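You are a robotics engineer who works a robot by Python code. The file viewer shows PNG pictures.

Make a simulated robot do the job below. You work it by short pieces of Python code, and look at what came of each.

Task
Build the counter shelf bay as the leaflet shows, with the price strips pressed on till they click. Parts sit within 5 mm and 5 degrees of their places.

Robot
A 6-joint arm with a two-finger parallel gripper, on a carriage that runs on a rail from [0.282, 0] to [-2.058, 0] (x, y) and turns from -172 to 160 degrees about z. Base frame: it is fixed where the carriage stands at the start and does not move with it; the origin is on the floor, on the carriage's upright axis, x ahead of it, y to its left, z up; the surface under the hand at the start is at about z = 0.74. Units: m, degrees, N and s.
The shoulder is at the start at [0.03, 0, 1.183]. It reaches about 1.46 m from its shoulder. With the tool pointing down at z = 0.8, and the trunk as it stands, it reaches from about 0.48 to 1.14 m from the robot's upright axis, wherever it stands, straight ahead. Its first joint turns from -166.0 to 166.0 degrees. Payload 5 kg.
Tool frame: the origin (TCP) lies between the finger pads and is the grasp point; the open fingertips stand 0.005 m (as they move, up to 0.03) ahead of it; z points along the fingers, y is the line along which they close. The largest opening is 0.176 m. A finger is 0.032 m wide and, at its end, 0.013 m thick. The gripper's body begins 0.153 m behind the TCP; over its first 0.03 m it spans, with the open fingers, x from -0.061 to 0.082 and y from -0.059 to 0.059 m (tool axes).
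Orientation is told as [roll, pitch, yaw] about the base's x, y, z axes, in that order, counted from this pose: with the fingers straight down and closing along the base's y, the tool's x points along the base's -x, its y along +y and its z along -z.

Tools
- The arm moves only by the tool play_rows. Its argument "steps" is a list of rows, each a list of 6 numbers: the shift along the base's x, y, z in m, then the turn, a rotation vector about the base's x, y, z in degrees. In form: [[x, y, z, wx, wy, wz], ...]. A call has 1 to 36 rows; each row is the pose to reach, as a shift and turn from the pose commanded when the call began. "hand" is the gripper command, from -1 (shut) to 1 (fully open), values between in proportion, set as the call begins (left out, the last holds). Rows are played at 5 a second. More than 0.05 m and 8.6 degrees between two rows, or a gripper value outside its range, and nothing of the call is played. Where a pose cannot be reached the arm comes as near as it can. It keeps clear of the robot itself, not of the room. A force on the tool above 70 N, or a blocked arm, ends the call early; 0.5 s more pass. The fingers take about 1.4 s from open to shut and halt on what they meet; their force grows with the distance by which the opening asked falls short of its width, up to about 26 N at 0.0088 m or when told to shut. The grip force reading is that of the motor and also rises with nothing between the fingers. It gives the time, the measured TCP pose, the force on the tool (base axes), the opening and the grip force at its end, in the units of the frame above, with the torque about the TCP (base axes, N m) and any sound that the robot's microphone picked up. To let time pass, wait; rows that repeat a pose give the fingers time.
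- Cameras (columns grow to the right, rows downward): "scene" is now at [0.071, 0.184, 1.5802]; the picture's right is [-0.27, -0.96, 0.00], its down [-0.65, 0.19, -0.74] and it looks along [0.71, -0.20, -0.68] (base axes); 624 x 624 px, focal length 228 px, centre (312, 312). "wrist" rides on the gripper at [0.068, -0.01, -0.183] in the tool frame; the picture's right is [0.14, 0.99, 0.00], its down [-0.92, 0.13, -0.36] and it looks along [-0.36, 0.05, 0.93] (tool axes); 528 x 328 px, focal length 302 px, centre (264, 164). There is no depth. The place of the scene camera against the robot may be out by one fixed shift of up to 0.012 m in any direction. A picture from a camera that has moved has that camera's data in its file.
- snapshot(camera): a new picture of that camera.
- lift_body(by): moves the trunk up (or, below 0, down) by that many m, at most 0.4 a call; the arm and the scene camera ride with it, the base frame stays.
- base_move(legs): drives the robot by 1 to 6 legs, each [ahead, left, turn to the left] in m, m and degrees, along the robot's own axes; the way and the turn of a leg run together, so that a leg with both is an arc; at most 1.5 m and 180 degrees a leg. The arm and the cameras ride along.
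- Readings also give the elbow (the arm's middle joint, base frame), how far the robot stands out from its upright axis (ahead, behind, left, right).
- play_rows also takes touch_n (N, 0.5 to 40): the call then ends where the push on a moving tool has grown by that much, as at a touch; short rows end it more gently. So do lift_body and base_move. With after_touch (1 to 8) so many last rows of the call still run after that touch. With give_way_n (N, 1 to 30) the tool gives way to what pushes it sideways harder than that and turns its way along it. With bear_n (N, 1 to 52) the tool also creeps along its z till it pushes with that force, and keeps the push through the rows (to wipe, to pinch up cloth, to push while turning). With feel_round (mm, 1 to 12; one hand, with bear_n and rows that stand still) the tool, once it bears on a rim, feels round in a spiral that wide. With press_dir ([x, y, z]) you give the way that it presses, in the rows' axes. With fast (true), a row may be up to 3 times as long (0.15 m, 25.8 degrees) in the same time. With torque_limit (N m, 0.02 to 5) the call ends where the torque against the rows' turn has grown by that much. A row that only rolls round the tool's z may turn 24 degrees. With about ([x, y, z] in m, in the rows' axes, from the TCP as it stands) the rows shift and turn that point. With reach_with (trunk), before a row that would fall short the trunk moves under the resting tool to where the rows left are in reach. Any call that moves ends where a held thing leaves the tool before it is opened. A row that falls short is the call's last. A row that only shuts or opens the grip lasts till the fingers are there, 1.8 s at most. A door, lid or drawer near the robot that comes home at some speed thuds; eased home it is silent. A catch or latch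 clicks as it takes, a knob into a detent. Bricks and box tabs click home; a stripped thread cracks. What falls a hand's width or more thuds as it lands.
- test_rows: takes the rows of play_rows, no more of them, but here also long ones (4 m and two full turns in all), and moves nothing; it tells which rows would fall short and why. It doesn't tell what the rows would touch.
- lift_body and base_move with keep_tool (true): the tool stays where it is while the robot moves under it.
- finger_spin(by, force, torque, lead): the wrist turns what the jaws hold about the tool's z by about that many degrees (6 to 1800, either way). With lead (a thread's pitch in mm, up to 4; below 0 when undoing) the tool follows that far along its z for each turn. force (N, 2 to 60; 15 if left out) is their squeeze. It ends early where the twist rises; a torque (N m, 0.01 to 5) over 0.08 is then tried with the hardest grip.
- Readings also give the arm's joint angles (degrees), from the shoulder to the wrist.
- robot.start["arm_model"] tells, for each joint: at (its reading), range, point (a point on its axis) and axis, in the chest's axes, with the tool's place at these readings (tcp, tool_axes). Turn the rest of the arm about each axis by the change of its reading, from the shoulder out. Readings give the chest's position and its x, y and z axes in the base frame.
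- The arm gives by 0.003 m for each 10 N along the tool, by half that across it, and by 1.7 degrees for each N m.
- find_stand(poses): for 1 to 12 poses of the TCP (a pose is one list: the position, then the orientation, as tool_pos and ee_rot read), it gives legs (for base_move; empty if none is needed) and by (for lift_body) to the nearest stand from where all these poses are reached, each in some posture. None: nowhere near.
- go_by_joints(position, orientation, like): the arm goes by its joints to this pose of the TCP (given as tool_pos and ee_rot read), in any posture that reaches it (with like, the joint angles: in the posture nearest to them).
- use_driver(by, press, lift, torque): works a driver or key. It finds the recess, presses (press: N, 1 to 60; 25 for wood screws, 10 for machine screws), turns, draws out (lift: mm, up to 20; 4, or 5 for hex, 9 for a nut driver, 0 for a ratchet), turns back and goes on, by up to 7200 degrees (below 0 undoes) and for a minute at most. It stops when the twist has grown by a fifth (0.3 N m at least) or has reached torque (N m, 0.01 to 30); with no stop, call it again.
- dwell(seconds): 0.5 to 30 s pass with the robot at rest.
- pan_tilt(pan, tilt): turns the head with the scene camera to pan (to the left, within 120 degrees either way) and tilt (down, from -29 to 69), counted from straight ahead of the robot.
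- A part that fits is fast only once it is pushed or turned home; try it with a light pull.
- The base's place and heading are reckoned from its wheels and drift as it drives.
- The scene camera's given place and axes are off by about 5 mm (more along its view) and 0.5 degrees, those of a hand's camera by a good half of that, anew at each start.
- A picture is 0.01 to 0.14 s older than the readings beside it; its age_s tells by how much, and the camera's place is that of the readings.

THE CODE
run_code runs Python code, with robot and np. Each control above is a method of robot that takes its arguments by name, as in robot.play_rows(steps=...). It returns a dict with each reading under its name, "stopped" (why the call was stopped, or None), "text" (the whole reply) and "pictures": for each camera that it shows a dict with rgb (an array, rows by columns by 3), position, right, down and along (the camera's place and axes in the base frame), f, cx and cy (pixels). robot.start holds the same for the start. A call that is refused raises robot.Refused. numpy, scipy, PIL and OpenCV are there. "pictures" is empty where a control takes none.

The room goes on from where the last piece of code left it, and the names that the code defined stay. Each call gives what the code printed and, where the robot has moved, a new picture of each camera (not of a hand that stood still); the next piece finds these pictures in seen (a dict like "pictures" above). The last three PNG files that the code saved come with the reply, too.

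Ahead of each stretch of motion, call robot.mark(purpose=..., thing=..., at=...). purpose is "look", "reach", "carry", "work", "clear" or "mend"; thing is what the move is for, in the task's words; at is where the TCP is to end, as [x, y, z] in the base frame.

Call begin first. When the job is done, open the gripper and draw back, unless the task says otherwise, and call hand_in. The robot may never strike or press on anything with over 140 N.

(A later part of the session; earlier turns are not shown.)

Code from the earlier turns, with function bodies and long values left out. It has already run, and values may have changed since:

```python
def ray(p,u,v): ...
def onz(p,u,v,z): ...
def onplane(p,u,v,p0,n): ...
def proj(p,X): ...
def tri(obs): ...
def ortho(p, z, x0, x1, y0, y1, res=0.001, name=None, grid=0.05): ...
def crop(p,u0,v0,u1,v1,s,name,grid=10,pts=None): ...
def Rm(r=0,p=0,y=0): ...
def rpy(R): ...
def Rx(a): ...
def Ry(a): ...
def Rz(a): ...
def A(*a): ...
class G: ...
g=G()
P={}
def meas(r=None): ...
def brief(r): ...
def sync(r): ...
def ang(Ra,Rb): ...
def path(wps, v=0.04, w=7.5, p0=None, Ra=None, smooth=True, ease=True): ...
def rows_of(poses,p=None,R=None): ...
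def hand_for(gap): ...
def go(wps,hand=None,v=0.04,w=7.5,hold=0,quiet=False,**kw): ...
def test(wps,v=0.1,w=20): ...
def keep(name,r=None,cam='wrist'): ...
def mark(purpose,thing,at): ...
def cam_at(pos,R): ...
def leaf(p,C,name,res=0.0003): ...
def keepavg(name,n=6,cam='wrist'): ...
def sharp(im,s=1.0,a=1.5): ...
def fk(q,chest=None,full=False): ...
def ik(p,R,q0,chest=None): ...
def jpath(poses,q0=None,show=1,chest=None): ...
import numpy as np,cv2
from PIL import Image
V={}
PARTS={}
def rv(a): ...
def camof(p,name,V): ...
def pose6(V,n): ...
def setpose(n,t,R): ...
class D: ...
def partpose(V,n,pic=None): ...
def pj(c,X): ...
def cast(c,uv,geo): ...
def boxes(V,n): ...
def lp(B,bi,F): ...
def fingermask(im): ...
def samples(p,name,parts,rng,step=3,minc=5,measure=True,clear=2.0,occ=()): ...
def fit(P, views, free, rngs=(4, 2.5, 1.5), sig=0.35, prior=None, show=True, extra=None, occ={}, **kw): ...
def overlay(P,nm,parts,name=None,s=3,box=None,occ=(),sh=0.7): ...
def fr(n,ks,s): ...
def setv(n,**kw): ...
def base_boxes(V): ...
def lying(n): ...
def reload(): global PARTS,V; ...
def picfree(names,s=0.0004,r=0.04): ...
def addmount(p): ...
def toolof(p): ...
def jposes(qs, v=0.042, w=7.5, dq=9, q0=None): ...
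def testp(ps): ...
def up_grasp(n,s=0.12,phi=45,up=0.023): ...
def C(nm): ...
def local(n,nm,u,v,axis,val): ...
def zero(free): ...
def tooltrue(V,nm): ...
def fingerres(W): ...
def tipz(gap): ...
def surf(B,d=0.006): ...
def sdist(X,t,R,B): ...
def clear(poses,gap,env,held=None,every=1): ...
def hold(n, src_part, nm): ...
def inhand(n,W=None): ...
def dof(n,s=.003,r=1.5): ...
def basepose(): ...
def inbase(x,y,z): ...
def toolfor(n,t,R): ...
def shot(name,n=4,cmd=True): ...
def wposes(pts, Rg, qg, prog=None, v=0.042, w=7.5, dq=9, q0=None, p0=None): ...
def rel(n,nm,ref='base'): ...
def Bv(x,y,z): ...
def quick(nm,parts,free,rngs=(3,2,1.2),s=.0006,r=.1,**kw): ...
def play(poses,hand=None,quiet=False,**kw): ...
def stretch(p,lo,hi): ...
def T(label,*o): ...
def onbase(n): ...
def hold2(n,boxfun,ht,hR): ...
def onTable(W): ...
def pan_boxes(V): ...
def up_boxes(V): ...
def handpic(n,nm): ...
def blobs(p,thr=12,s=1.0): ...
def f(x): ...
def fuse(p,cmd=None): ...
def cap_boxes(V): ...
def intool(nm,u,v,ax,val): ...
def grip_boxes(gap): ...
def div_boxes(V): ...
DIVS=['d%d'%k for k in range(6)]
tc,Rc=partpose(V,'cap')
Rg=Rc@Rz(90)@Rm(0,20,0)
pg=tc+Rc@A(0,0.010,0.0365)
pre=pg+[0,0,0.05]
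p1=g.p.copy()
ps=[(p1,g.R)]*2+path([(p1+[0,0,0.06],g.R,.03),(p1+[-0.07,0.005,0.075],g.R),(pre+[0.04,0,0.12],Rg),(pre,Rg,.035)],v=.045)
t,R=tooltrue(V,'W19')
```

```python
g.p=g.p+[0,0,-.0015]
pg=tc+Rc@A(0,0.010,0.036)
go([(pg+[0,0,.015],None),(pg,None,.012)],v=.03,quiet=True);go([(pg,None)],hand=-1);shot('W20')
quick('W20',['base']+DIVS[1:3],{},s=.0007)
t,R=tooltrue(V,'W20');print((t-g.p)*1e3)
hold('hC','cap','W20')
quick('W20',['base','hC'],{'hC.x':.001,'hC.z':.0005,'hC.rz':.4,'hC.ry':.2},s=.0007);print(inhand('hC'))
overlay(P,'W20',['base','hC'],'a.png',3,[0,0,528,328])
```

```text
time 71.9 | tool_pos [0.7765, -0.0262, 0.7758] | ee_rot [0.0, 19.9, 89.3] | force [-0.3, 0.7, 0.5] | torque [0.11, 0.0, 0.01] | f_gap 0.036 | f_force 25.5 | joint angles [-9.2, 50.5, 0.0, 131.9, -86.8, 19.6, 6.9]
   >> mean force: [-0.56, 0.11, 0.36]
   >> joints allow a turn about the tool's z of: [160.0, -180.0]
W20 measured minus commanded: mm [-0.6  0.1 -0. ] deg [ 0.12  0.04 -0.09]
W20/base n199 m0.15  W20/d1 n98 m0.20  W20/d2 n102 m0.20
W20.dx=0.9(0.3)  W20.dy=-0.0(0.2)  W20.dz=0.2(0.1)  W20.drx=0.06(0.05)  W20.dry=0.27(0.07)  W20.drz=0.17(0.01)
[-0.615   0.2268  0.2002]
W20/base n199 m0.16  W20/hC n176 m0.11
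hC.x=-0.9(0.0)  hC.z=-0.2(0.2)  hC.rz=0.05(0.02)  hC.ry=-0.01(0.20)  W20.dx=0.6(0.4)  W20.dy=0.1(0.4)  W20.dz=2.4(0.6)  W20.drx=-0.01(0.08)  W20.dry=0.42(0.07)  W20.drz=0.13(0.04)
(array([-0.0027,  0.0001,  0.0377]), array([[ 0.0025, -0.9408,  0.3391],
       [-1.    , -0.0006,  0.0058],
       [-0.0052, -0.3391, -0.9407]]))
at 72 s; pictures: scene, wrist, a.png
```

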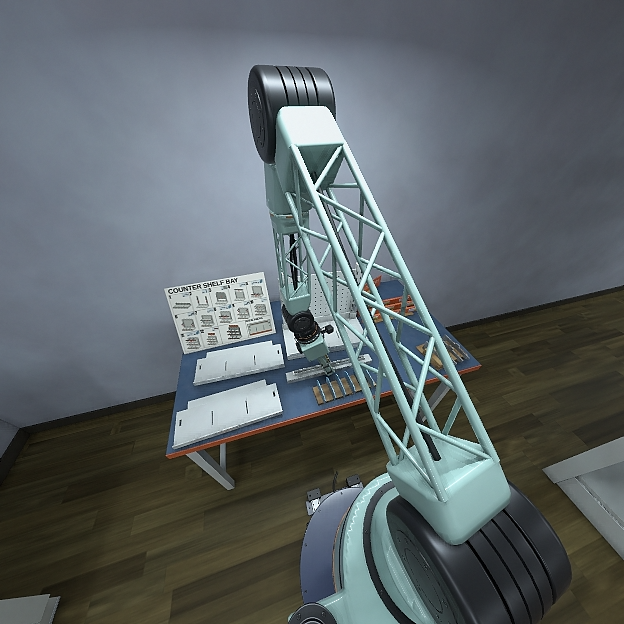

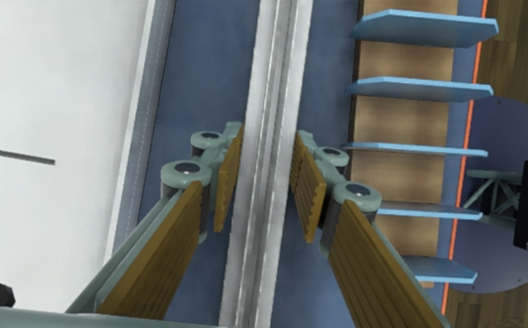

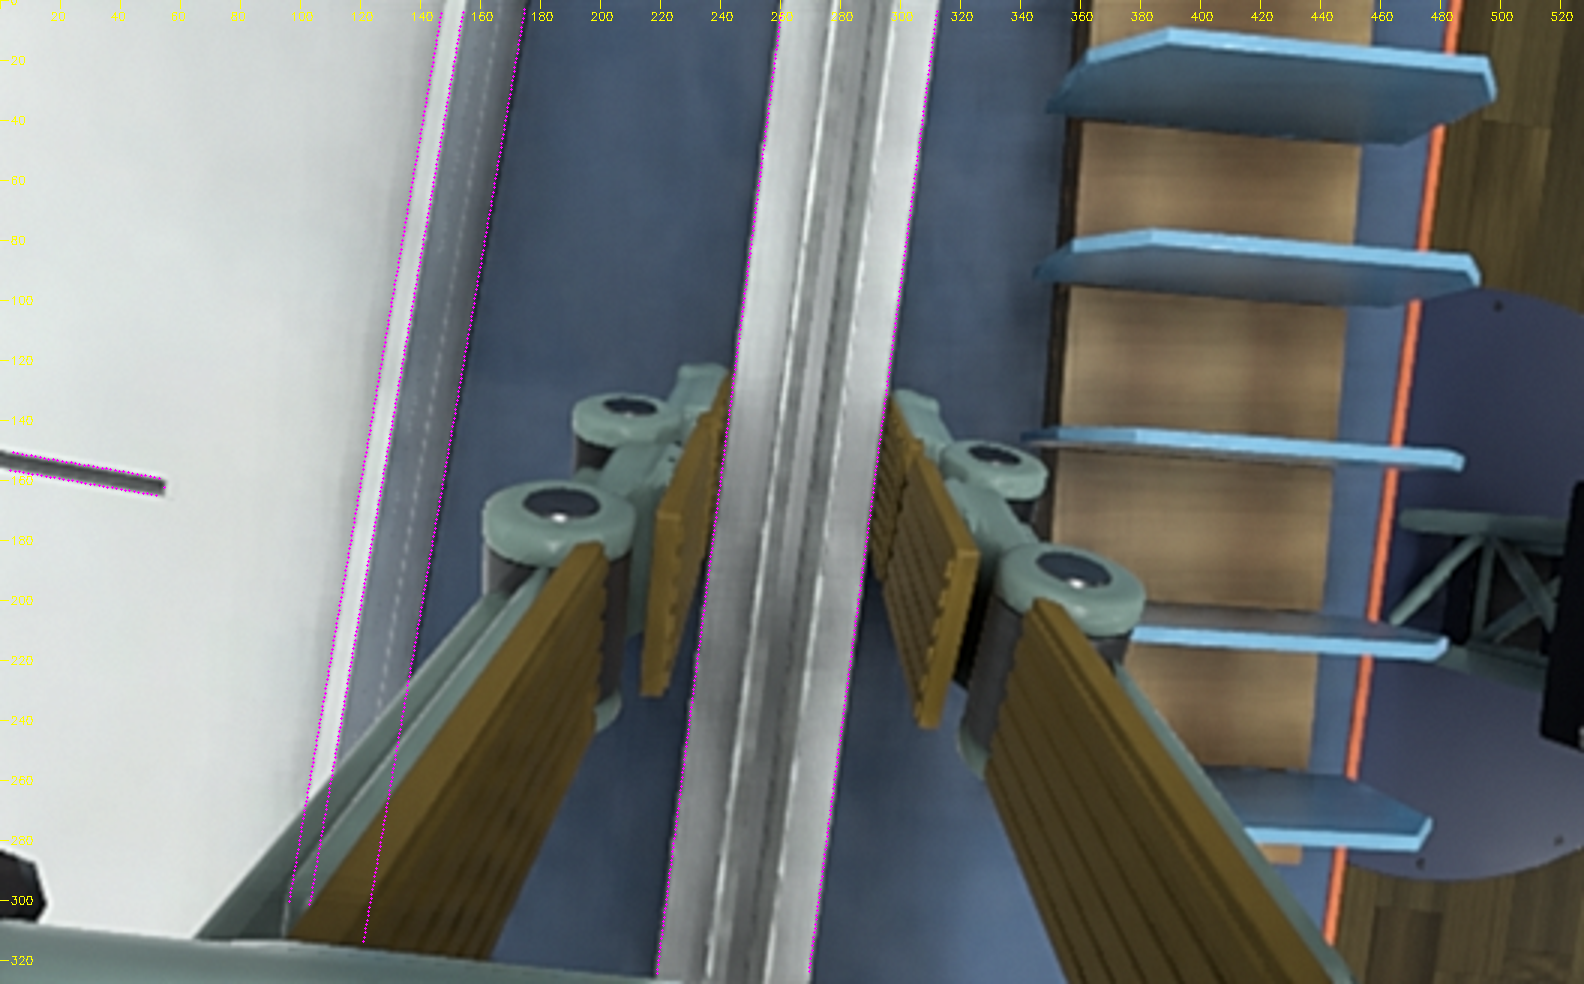

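```python
ht=Rg.T@(tc-(g.p+[0,.0002,0]));ht[1]=.0001
hold2('hC',cap_boxes,ht,(Rz(90)@Rm(0,20.05,0)).T);print(inhand('hC'))
V['CP.h']=.0237
tb,Rb=basepose()
goal=toolfor('hC',inbase(0,0,.346),Rb)
ps=path([(g.p+[0.003,0,0.06],g.R,.03),(A(0.86,-0.04,1.0),g.R),(goal[0]+[-0.09,0.005,0.02],goal[1]),(goal[0]+[-0.01,0,.02],goal[1],.035),(goal[0],goal[1],.012)],v=.045)
jpath(ps,show=4);clear(ps,.036,['base','R','L','BP']+DIVS,('cap',inhand('hC')));testp(ps)
mark('carry','cap rail',goal[0]-[0,0,.026])
play(ps+[ps[-1]]);shot('W21')
overlay(P,'W21',['base','hC','R','L'],'a.png',3,[0,0,528,328],occ=['BP'])
```

```text
(array([-0.0027,  0.0001,  0.0373]), array([[-0.    , -0.9394,  0.3428],
       [-1.    ,  0.    ,  0.    ],
       [-0.    , -0.3428, -0.9394]]))
0 [ 0.779 -0.026  0.792] [ 0. 20. 89.] [ -9.  49. 132. -83.  20.   3.] d4  
4 [ 0.83  -0.035  0.938] [ 0. 20. 89.] [ -8.  36. 126. -45.  29. -40.] d10  
8 [ 0.918 -0.052  1.094] [ 0. 20. 88.] [ -5.  29. 110. -28.  47. -62.] d5  
12 [ 1.03  -0.064  1.138] [ 0. 20. 87.] [ -4.  34.  92. -24.  58. -70.] d3  
14 [ 1.038 -0.064  1.122] [ 0. 20. 87.] [ -4.  36.  92. -24.  57. -69.] d0  
0 g:17 d4 h:29 d0 | 1 g:27 d3 h:31 d0 | 2 g:58 d3 h:57 d0 | 3 g:88 base h:86 base | 4 g:126 base h:123 base | 5 g:126 L h:126 R | 6 g:115 BP h:106 R | 7 g:96 BP h:97 R | 8 g:84 BP h:87 R | 9 g:77 BP h:68 R | 10 g:63 BP h:44 R | 11 g:55 BP h:26 R | 12 g:51 BP h:21 L | 13 g:42 BP h:11 L | 14 g:38 BP h:6 L
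15 every row is in reach
time 75.6 | tool_pos [1.0362, -0.063, 1.1244] | ee_rot [-0.1, 20.0, 86.6] | force [-0.3, -0.2, -2.3] | torque [0.04, 0.04, -0.03] | f_gap 0.036 | f_force 25.4 | joint angles [-3.6, 35.5, 0.0, 91.9, -23.8, 57.3, -69.3]
   >> joints allow a turn about the tool's z of: [240.0, -100.0]
W21 measured minus commanded: mm [-0.7  0.5  0.3] deg [ 0.09 -0.06 -0.1 ]
at 76 s; pictures: scene, wrist, a.png
```

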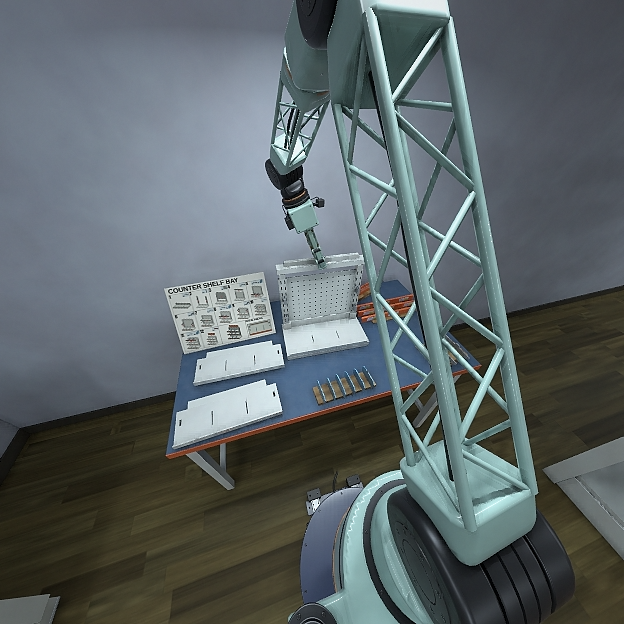

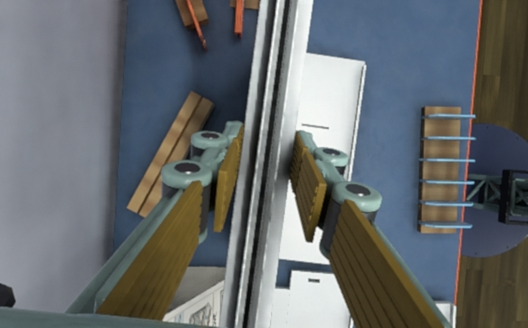

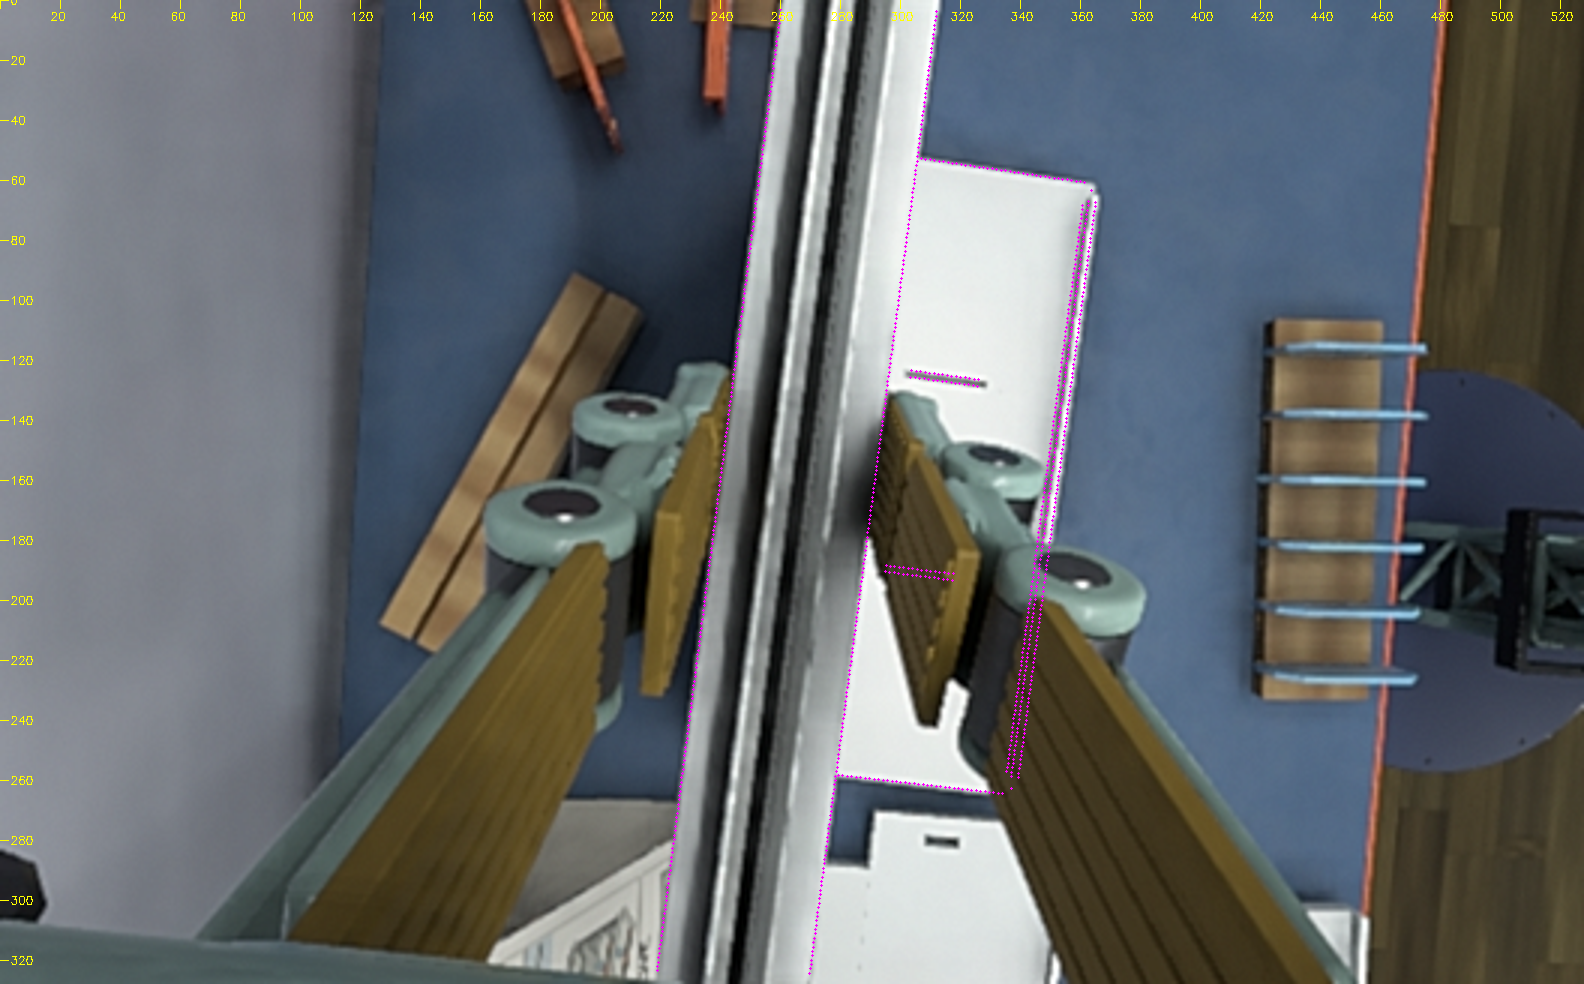

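```python
quick('W21',['base','hC'],{'hC.x':.0005,'hC.rz':.2},rngs=(1.5,1.2),s=.0006,r=.07,occ={'W21':['BP','R','L']});rel('hC','W21')
keepavg('S21',8,'scene');handpic('hC','W21')
overlay(P,'S21',['hCs','base','R','L','BP'],'a.png',10,[265,240,380,330])
```

```text
W21/base n154 m0.13  W21/hC n162 m0.12
hC.x=-0.1(0.0)  hC.rz=-0.04(0.02)  W21.dx=0.5(0.5)  W21.dy=-0.2(0.5)  W21.dz=0.2(0.3)  W21.drx=-0.02(0.04)  W21.dry=-0.05(0.05)  W21.drz=0.05(0.05)
hC in base mm [ -0.1   0.3 346.5] deg [ 0.08 -0.11 -0.09]
at 76 s; pictures: a.png
```

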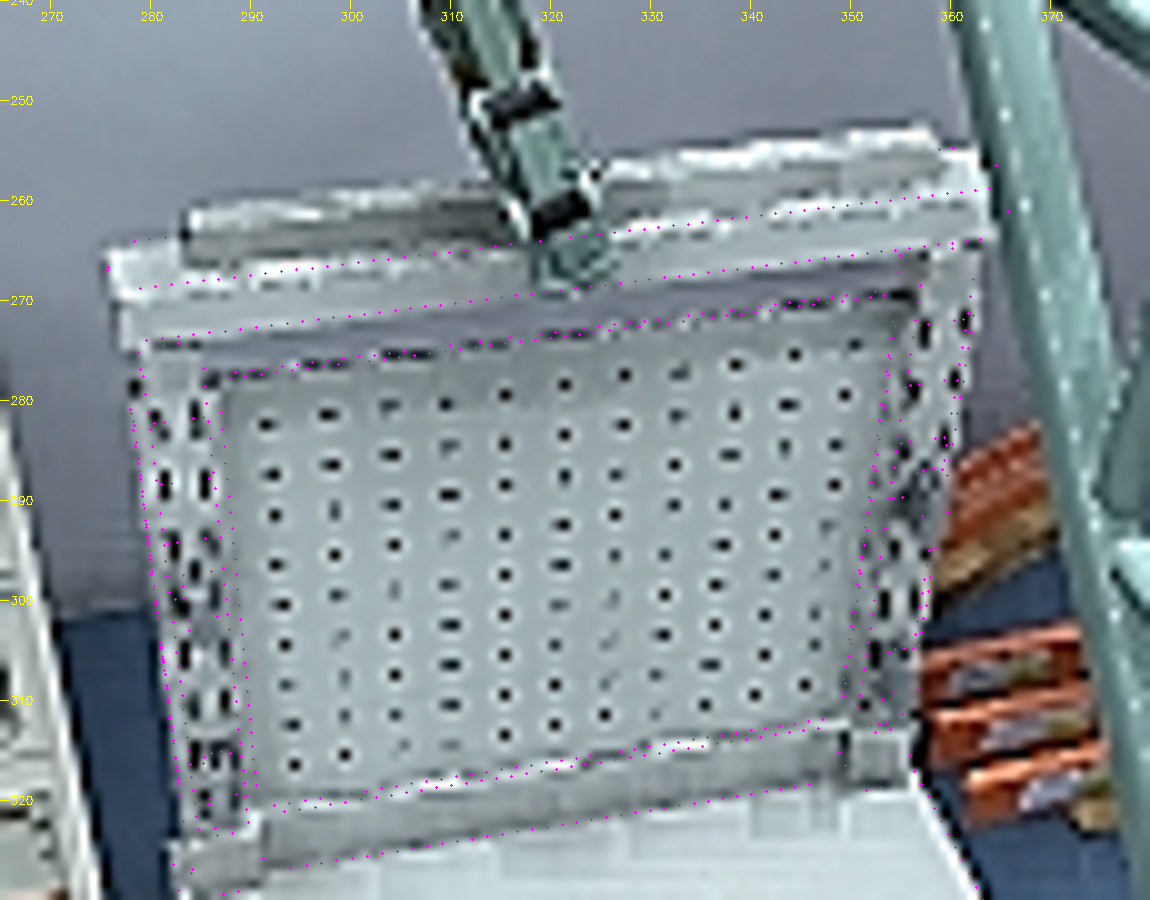

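```python
p0=g.p.copy();R1=Rz(0.08)@g.R
r=go([(p0+Bv(.1,-.3,-3),R1,.003),(p0+Bv(.1,-.3,-12),R1,.002),(p0+Bv(.1,-.3,-34),R1,.003)],touch_n=8)
print((meas()[0]-p0)*1e3)
shot('W22',cmd=False);keepavg('S22',8,'scene');handpic('hC','W22')
quick('W22',['base','hC'],{'hC.x':.0005,'hC.rz':.2,'hC.rx':1,'hC.z':.001},rngs=(2,1.2),s=.0012,r=.07,occ={'W22':['BP','R','L']});rel('hC','W22')
overlay(P,'S22',['hCs','base','R','L','BP'],'a.png',10,[265,240,380,330])
```

```text
time 78.8 | tool_pos [1.0367, -0.0648, 1.097] | ee_rot [-0.1, 20.0, 86.6] | force [1.0, -0.3, -1.9] | torque [0.01, 0.0, 0.04] | f_gap 0.036 | f_force 26.6 | joint angles [-3.5, 36.8, 0.0, 93.1, -24.4, 55.1, -68.2]
   >> joints allow a turn about the tool's z of: [240.0, -100.0]
   >> stopped in row 14: the force on the tool changed by as much as was asked; the commanded pose now lies on the row's line, as far along as the tool got
[ -1.2413  -0.8796 -25.1189]
W22 measured minus commanded: mm [-1.7 -0.1 -0.5] deg [ 0.05 -0.08 -0.12]
W22/base n175 m0.12  W22/hC n160 m0.11
hC.x=-0.1(0.0)  hC.rz=-0.02(0.02)  hC.rx=-0.21(0.23)  hC.z=-0.4(0.3)  W22.dx=1.4(0.6)  W22.dy=0.0(0.6)  W22.dz=-0.0(0.3)  W22.drx=0.01(0.06)  W22.dry=-0.03(0.06)  W22.drz=0.03(0.05)
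hC in base mm [ -0.2  -0.4 320. ] deg [-0.14 -0.1  -0.02]
at 79 s; pictures: scene, wrist, a.png
```

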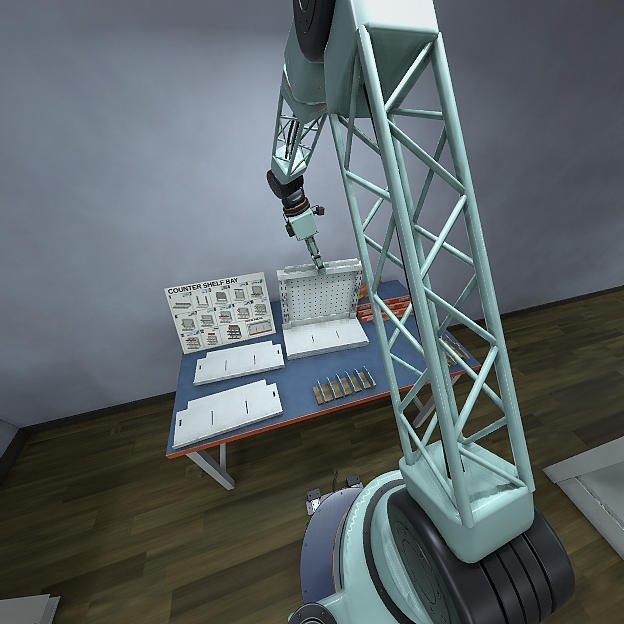

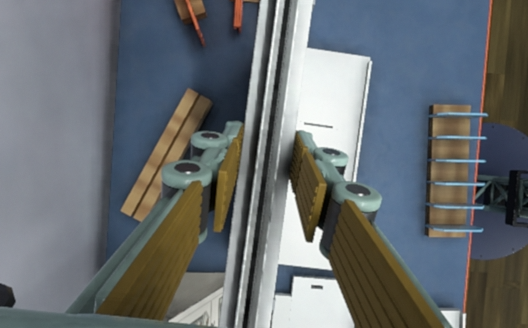

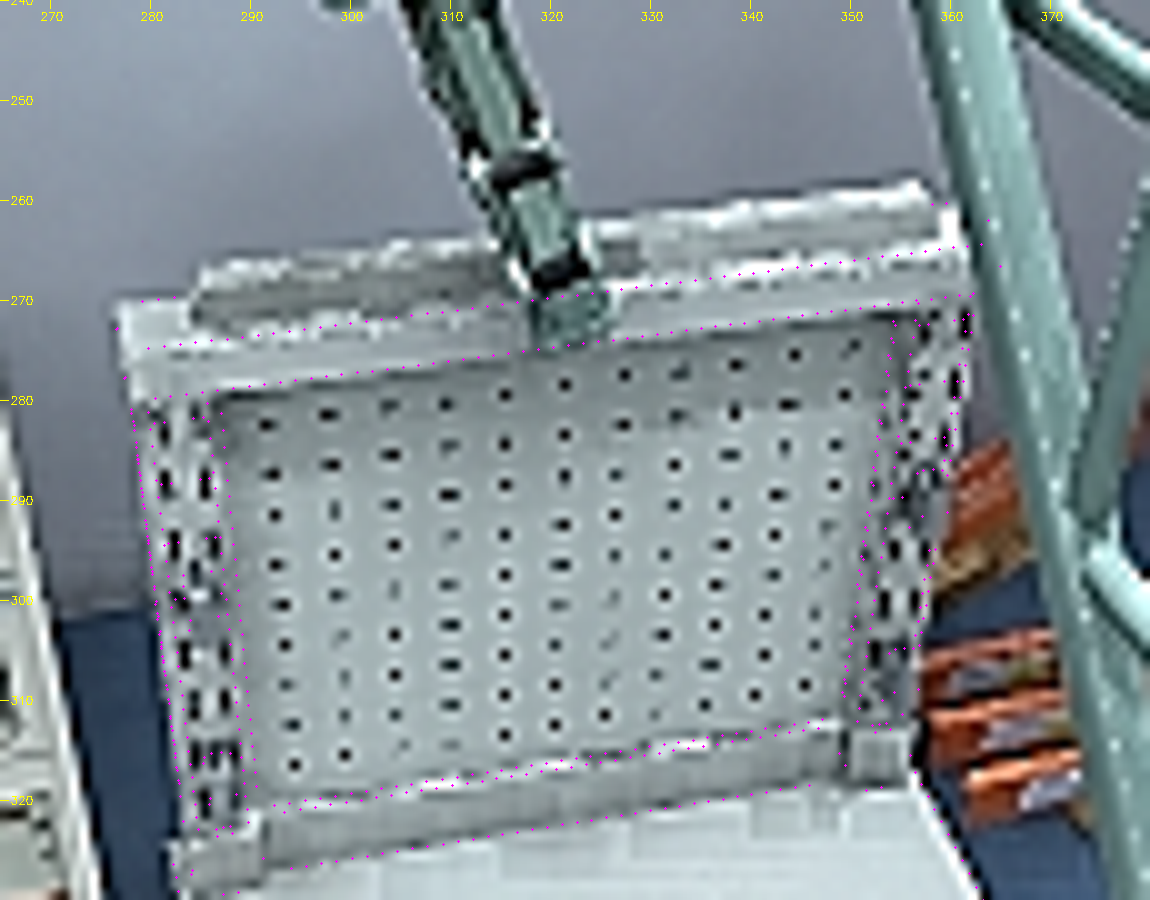

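```python
setv('CAP',x=0,y=0,z=.320);PARTS['CAP']=(cap_boxes,onbase('CAP'))
ims=[crop(P['W3'],40,200,120,310,7,None),crop(P['W2'],0,40,70,150,7,None),crop(P['W7'],185,0,255,110,7,None)]
Image.fromarray(np.hstack(ims)).save('a.png')
ims=[crop(P['W14'],90,15,160,105,8,None),crop(P['W17'],228,0,288,90,8,None),crop(P['W1'],160,130,220,220,8,None)]
Image.fromarray(np.hstack(ims)).save('b.png')
```

```text
at 79 s; pictures: a.png, b.png
```

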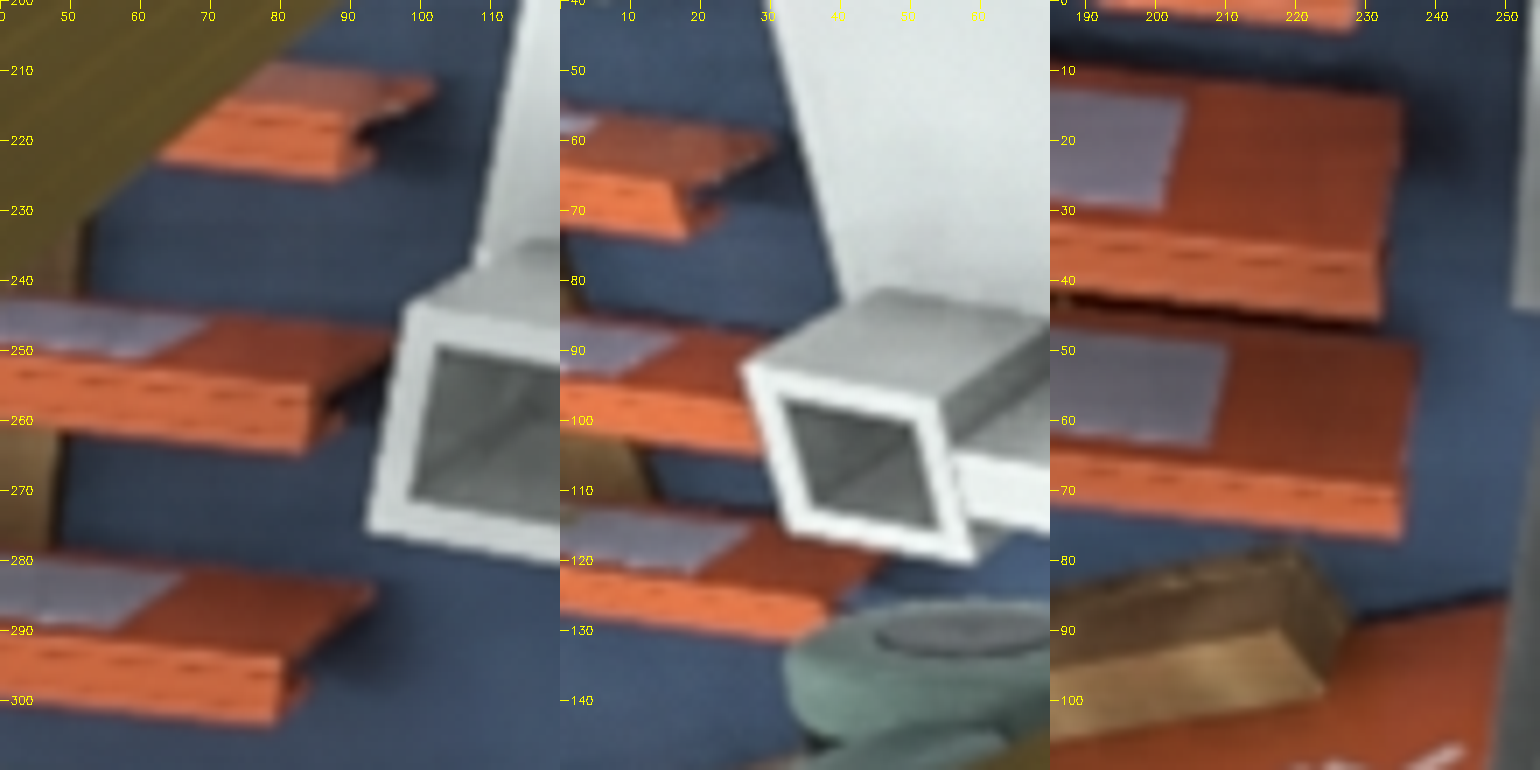

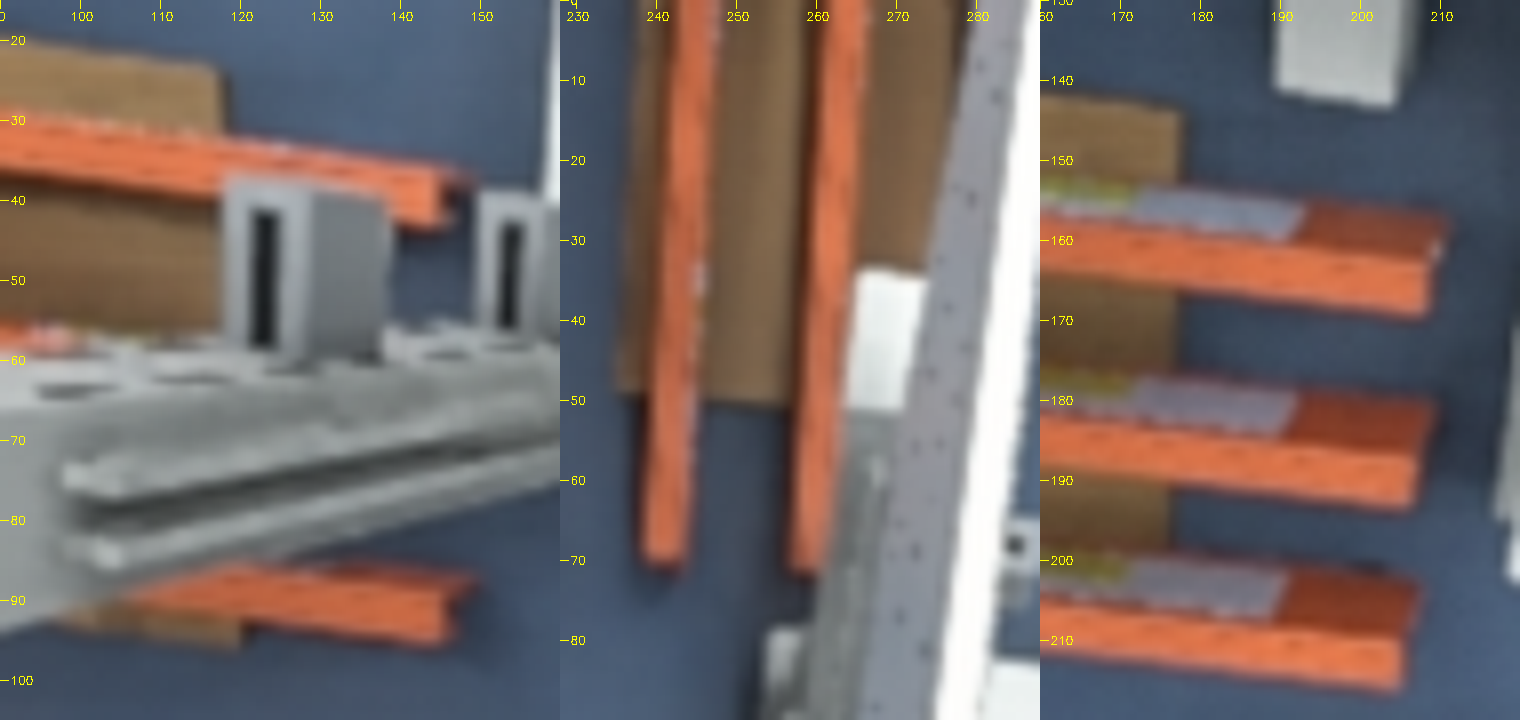

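```python
T('s0 top front','W3',89.3,216.3,'W2',15,66,'W1',209,162.3,'W14',145,36.3)
T('s0 top back','W3',88.3,226,'W2',18.3,74.5,'W1',208.3,169.7,'W14',145,43.5)
T('s0 bot front','W3',102,211,'W2',30,59.3,'W1',211.3,157)
T('s0 leg bot back','W3',93.3,223.5,'W2',23,71.7)
T('s1 top front','W3',84.3,254.7,'W1',207.3,187,'W7',233,36.3)
T('s1 top back','W3',83.7,265,'W1',206.7,193.7,'W7',232.5,45.7)
T('s2 top front','W3',80,293.7,'W1',205.7,210,'W7',235.7,69.5,'W14',145.5,88.5)
T('s2 top back','W3',79,303.7,'W1',205.3,216.3,'W7',235.3,77.3,'W14',145.7,95.5)
T('s2 bot front','W3',93.7,283,'W1',207.7,202.7,'W7',238,49)
T('rack','W1',177.7,144,'W14',117.5,23.5,'W0',174,239)
crop(P['W0'],0,215,215,315,7,'a.png');crop(P['S1'],345,280,435,330,16,'b.png')
```

```text
s0 top front [ 0.9896 -0.2819  0.7804] [[0.3, -0.7], [0.4, -0.0], [-0.1, 0.6], [-0.3, -0.2]]
s0 top back [ 1.0014 -0.2818  0.7806] [[0.0, -0.0], [0.2, 0.2], [0.1, -0.1], [-0.2, -0.1]]
s0 bot front [ 0.99   -0.2826  0.7508] [[-0.2, 0.1], [0.0, -0.1], [0.1, -0.0]]
s0 leg bot back [ 1.     -0.2805  0.7729] [[-0.1, -0.2], [0.1, 0.1]]
s1 top front [ 1.0339 -0.2815  0.7807] [[0.8, -0.4], [-0.1, 0.1], [-0.5, 0.5]]
s1 top back [ 1.0471 -0.2823  0.7788] [[0.2, 0.1], [-0.3, -0.2], [0.3, 0.3]]
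s2 top front [ 1.0787 -0.2811  0.7805] [[0.8, -0.6], [-0.0, 0.0], [-0.3, 0.4], [-0.1, 0.1]]
s2 top back [ 1.0914 -0.2813  0.78  ] [[0.5, 0.1], [-0.2, -0.2], [0.5, 0.2], [-0.4, -0.0]]
s2 bot front [ 1.0812 -0.2828  0.7488] [[-0.2, 0.3], [0.0, -0.2], [0.1, 0.0]]
rack [ 0.976  -0.3431  0.7444] [[0.0, -0.4], [0.2, 0.2], [-0.2, 0.3]]
at 79 s; pictures: a.png, b.png
```

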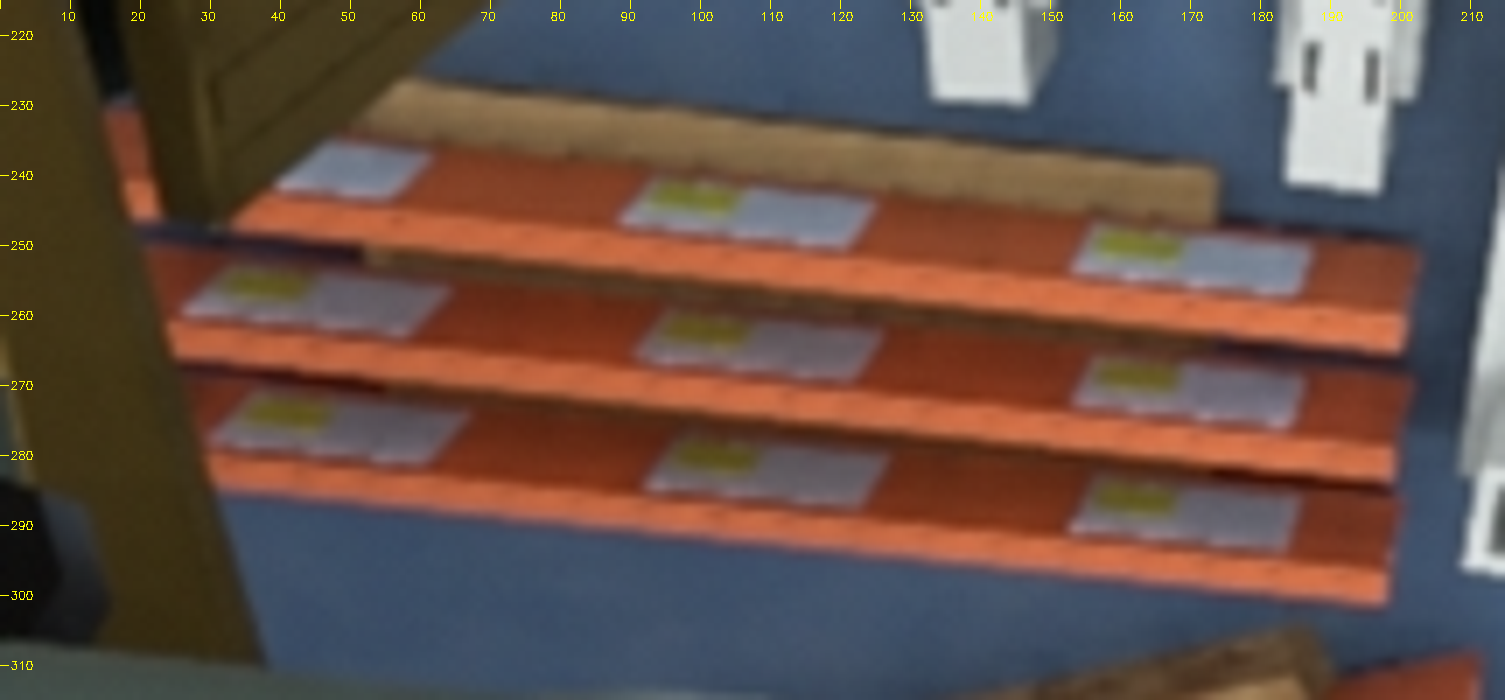

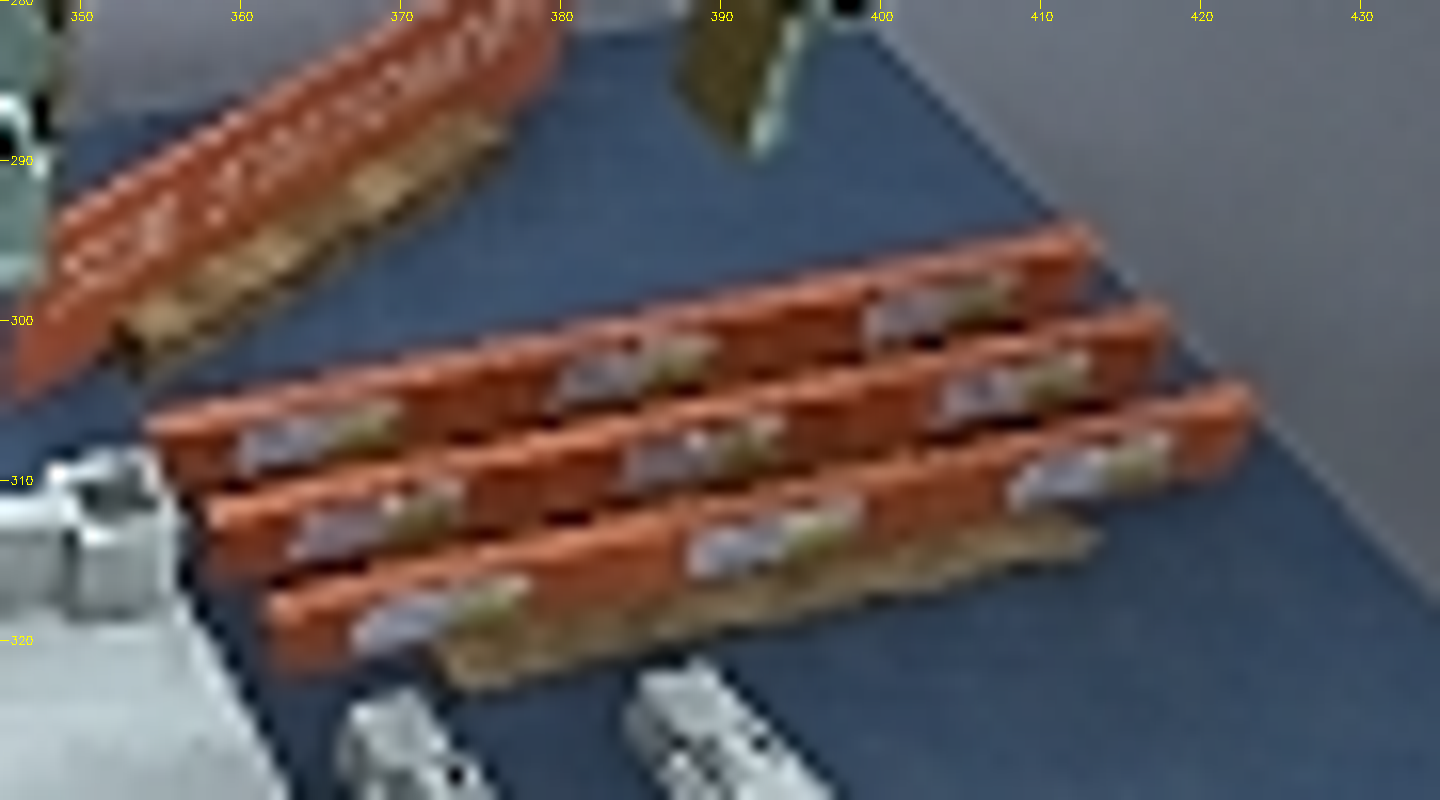

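```python
for u,v in [(187.3,250),(184.7,257),(153,254),(125,244),(121,250.5),(88.7,247),(62,236.7)]: print(onplane(C('W0'),u,v,A(.9897,0,0),A(1,0,0)))
def strip_boxes(V):
    d=D(V,'ST')  # origin: middle of the top face
    o=[(-d.t,-d.t+d.f,-d.w,d.w,-d.h,0,0),(-d.t,d.t,-d.w,d.w,-d.tt,0,0),(d.t-d.b,d.t,-d.w,d.w,-d.hb,0,0)]
    for k in(-1,0,1): o+=[(-d.t-d.lp,-d.t,k*d.p-d.lw,k*d.p+d.lw,-d.l1,-d.l0,1)]
    return o
setv('ST',t=.0058,f=.003,w=.18,h=.030,tt=.003,b=.003,hb=.009,p=.12,lw=.03,l0=.005,l1=.025,lp=.0003)
for k in range(3): setv('s%d'%k,x=.9958+.045*k,y=-.462,z=.7803,rz=0.1);PARTS['s%d'%k]=(strip_boxes,None)
STR=['s0','s1','s2']
overlay(P,'W0',STR,'a.png',7,[0,215,215,315])
```

```text
[ 0.9897 -0.3135  0.7547]
[ 0.9897 -0.3134  0.7758]
[ 0.9897 -0.3724  0.7775]
[ 0.9897 -0.4326  0.7581]
[ 0.9897 -0.4316  0.7779]
[ 0.9897 -0.4906  0.7783]
[ 0.9897 -0.5516  0.758 ]
at 79 s; pictures: a.png
```

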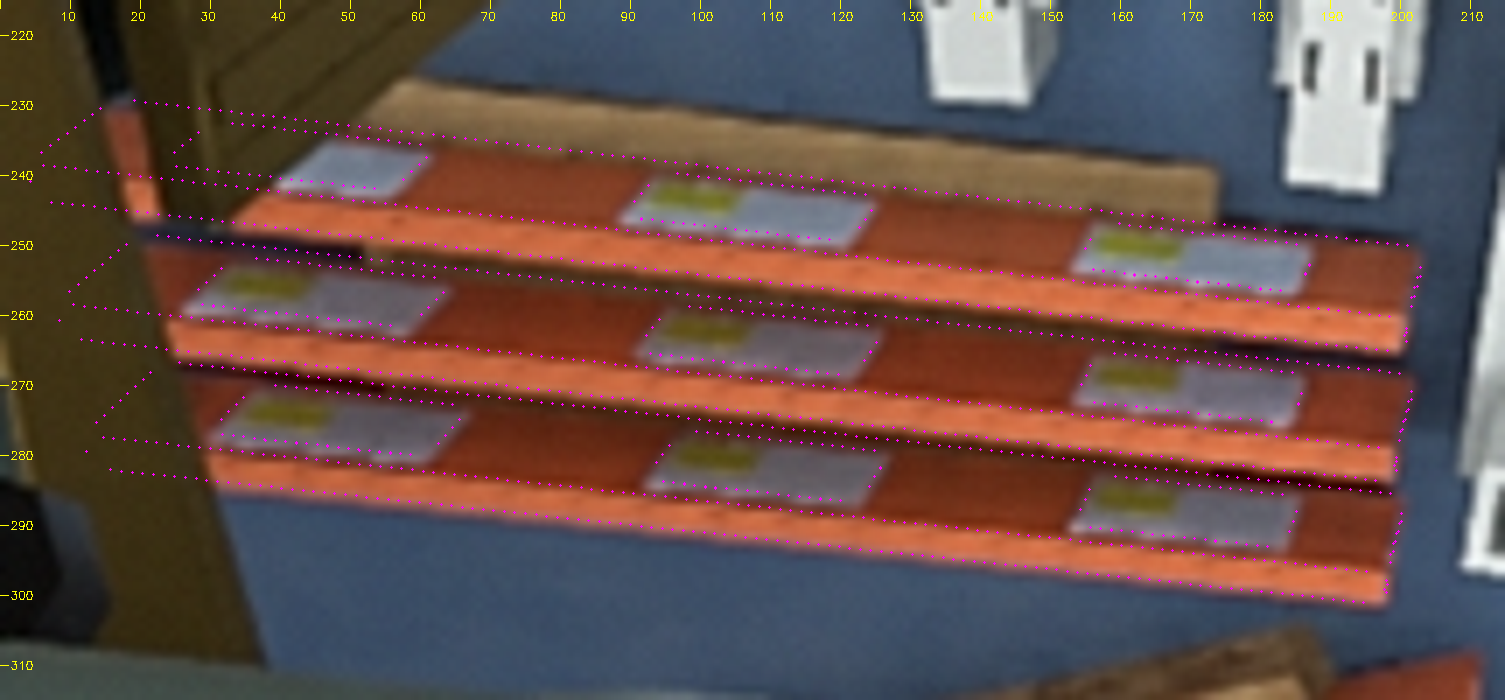

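```python
def setmask(nm):
    p=P[nm];t,R=toolof(p);c=camof(p,nm,V);gap=p.get('gap',.176)
    u,v=np.meshgrid(np.arange(0,528,2)+1.,np.arange(0,328,2)+1.);B=grip_boxes(gap)[4:]
    z,_=cast(c,np.c_[u.ravel(),v.ravel()],[(t,R,B)]);m=cv2.resize((z<9).reshape(u.shape).astype(np.uint8),(528,328),interpolation=cv2.INTER_NEAREST)
    m[300:]=1
    if gap>.15: m[110:,:140]=1;m[145:,385:]=1
    fm=fingermask(p['rgb'])&(cv2.dilate(m,np.ones((21,21),np.uint8))>0)
    vv,uu=np.mgrid[0:328,0:528];fm|=vv>304+uu*0.05
    p['fm']=fm
for k in P:
    if P[k]['f']>280: setmask(k)
_shot=shot
def shot(name,n=4,cmd=True):
    p=_shot(name,n,cmd);setmask(name);return p
for k in STR: V[k+'.rz']=0.5;V[k+'.x']+=.001
vs={k:STR for k in ['W0','W1','W2','W3','W6','W7','W14','W17']}
oc={'W0':['base'],'W1':['base'],'W2':['base'],'W3':['base'],'W14':['R','base'],'W17':['hP','R']}
f={**fr('ST','t h lw l0 l1 p w',.002)}
for k in STR: f.update({**fr(k,'x y z',.002),k+'.rz':.5,k+'.ry':1.})
fit(P,vs,f,(2,1.5,1.2),occ=oc,clear=1.2)
vs={k:['base'] for k in ['W1','W2','W3','W4','W5','W10','W15','W16','W18','W19','W20']}
setv('W20',dx=0,dy=0,dz=0,drx=0,dry=0,drz=0);VW_={**vs,'W19':['base']+DIVS,'W20':['base']+DIVS,'W18':['base']+DIVS,'W4':['base']+DIVS[:4],'W5':['base']+DIVS[:2],'W0':DIVS}
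f={**fr('B','xf lt lh lw lo',.001),**picfree(['W19','W20'],.0005,.07),**fr('DV','t h l c',.001)}
for k in DIVS: f.update({**fr(k,'x y',.002),k+'.rz':1,k+'.rx':1.})
fit(P,VW_,f,(1.5,1.2),clear=1.2,show=2,occ={'W18':['hP'],'W19':['drack'],'W20':['drack'],'W4':['drack'],'W5':['drack'],'W0':['drack']},prior=zero(f))
overlay(P,'W20',['base'],'a.png',8,[110,0,190,110])
```

```text
W0/s0 n117 m0.13  W0/s1 n147 m0.32  W0/s2 n144 m0.25  W1/s0 n53 m0.15  W1/s1 n58 m0.10  W1/s2 n82 m0.11  W2/s0 n21 m0.09  W2/s1 n24 m0.15  W2/s2 n41 m0.15  W3/s0 n21 m0.19  W3/s1 n43 m0.20  W3/s2 n56 m0.14  W6/s1 n36 m0.15  W6/s2 n251 m0.14  W7/s0 n6 m0.63  W7/s1 n215 m0.13  W7/s2 n272 m0.22  W14/s0 n61 m0.07  W14/s1 n73 m0.39  W14/s2 n52 m0.50  W17/s1 n8 m0.14  W17/s2 n23 m0.30
ST.t=5.4(0.0)  ST.h=30.0(0.2)  ST.lw=31.0(0.9)  ST.l0=5.0(2.0)  ST.l1=25.2(0.2)  ST.p=120.2(0.4)  ST.w=179.8(0.9)  s0.x=996.9(0.1)  s0.y=-462.0(0.9)  s0.z=780.2(0.2)  s0.rz=0.49(0.03)  s0.ry=-0.96(0.36)  s1.x=1042.5(0.1)  s1.y=-462.8(0.9)  s1.z=778.8(0.1)  s1.rz=0.44(0.03)  s1.ry=-1.09(0.28)  s2.x=1088.0(0.1)  s2.y=-462.3(0.9)  s2.z=778.9(0.1)  s2.rz=0.56(0.02)  s2.ry=-1.45(0.33)
W1/base n336 m0.09  W2/base n451 m0.08  W3/base n460 m0.11  W4/base n213 m0.18  W4/d0 n53 m0.08  W4/d1 n45 m0.12  W4/d2 n56 m0.08  W4/d3 n52 m0.10  W5/base n129 m0.17  W5/d0 n83 m0.09  W5/d1 n79 m0.09  W10/base n94 m0.29  W15/base n491 m0.15  W16/base n620 m0.17  W18/base n288 m0.11  W18/d0 n43 m0.10  W18/d1 n34 m0.13  W18/d2 n14 m0.07  W18/d3 n31 m0.10  W18/d4 n45 m0.13  W18/d5 n46 m0.16  W19/base n170 m0.07  W19/d0 n21 m0.52  W19/d1 n81 m0.11  W19/d2 n82 m0.12  W19/d3 n60 m0.13  W19/d4 n31 m0.14  W19/d5 n25 m0.15  W20/base n199 m0.07  W20/d1 n107 m0.11  W20/d2 n104 m0.11  W20/d3 n98 m0.10  W20/d4 n78 m0.09  W20/d5 n59 m0.11  W0/d0 n31 m0.06  W0/d1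 n35 m0.06  W0/d2 n35 m0.05  W0/d3 n35 m0.08  W0/d4 n34 m0.09  W0/d5 n36 m0.06
B.xf=174.4(0.0)  B.lt=4.1(0.0)  B.lh=9.5(0.1)  B.lw=180.0(0.3)  B.lo=-0.6(0.0)  W19.dx=0.2(0.2)  W19.dy=-0.2(0.2)  W19.dz=-1.2(0.1)  W19.drx=-0.00(0.05)  W19.dry=-0.02(0.04)  W19.drz=-0.00(0.01)  W20.dx=0.1(0.2)  W20.dy=0.0(0.1)  W20.dz=0.1(0.1)  W20.drx=0.02(0.04)  W20.dry=0.05(0.04)  W20.drz=0.17(0.01)  DV.t=1.4(0.0)  DV.h=40.2(0.0)  DV.l=44.9(0.1)  DV.c=11.7(0.1)  d0.x=685.5(0.1)  d0.y=-163.7(0.1)  d0.rz=2.87(0.09)  d0.rx=0.52(0.18)  d1.x=683.6(0.1)  d1.y=-124.1(0.1)  d1.rz=2.95(0.06)  d1.rx=-0.09(0.18)  d2.x=681.6(0.1)  d2.y=-84.3(0.1)  d2.rz=2.92(0.06)  d2.rx=-0.23(0.18)  d3.x=679.5(0.1)  d3.y=-44.4(0.1)  d3.rz=2.96(0.06)  d3.rx=-0.21(0.15)  d4.x=677.5(0.2)  d4.y=-4.4(0.2)  d4.rz=2.90(0.09)  d4.rx=-0.09(0.25)  d5.x=675.4(0.2)  d5.y=35.8(0.2)  d5.rz=2.93(0.14)  d5.rx=0.26(0.23)
at 79 s; pictures: a.png
```

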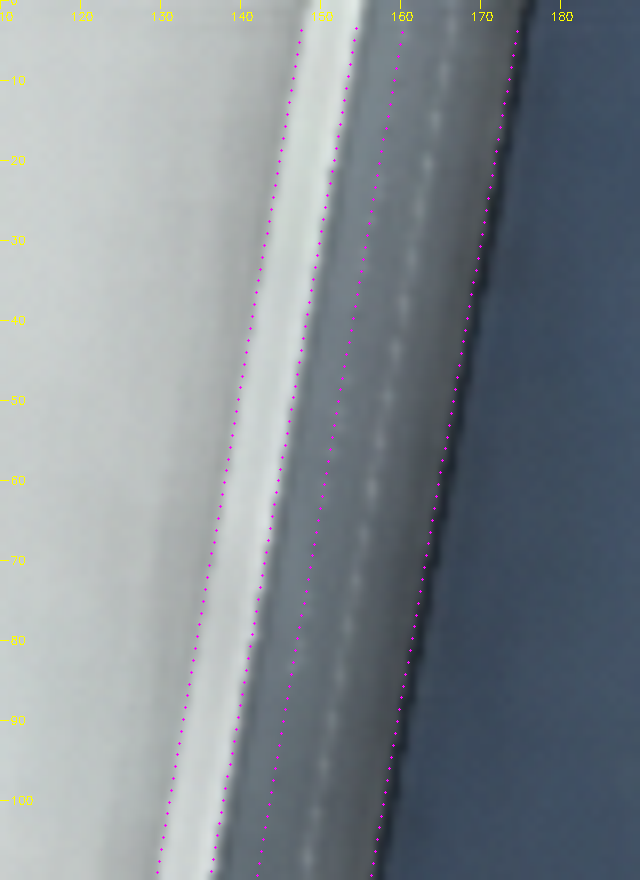

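```python
setv('B',xf=.175,lo=0,lt=.004,lh=.010,lw=.18);V['DV.t']=.0015
for k in DIVS: V[k+'.rx']=0
ims=[crop(P['W19'],215,112,245,142,12,None),crop(P['W19'],295,122,325,152,12,None),crop(P['W15'],222,112,252,142,12,None),crop(P['W16'],255,115,285,145,12,None)]
Image.fromarray(np.hstack(ims)).save('a.png')
for nm,u,v in [('W4',223.7,121),('W4',315,133.3),('W19',236,122),('W19',302.3,131.3),('W15',241.5,122.5),('W15',297,130.7),('W16',265.5,127),('W16',275.5,128)]: print(nm,intool(nm,u,v,0,.0157)*1e3)
```

```text
W4 [ 15.7    -33.0905  25.6791]
W4 [15.7    33.2202 25.8982]
W19 [ 15.7    -24.4493  27.6208]
W19 [15.7    23.9672 26.714 ]
W15 [ 15.7    -20.5167  28.3545]
W15 [15.7    20.0283 26.3728]
W16 [15.7    -2.9995 24.7049]
W16 [15.7     4.2677 25.7329]
at 79 s; pictures: a.png
```

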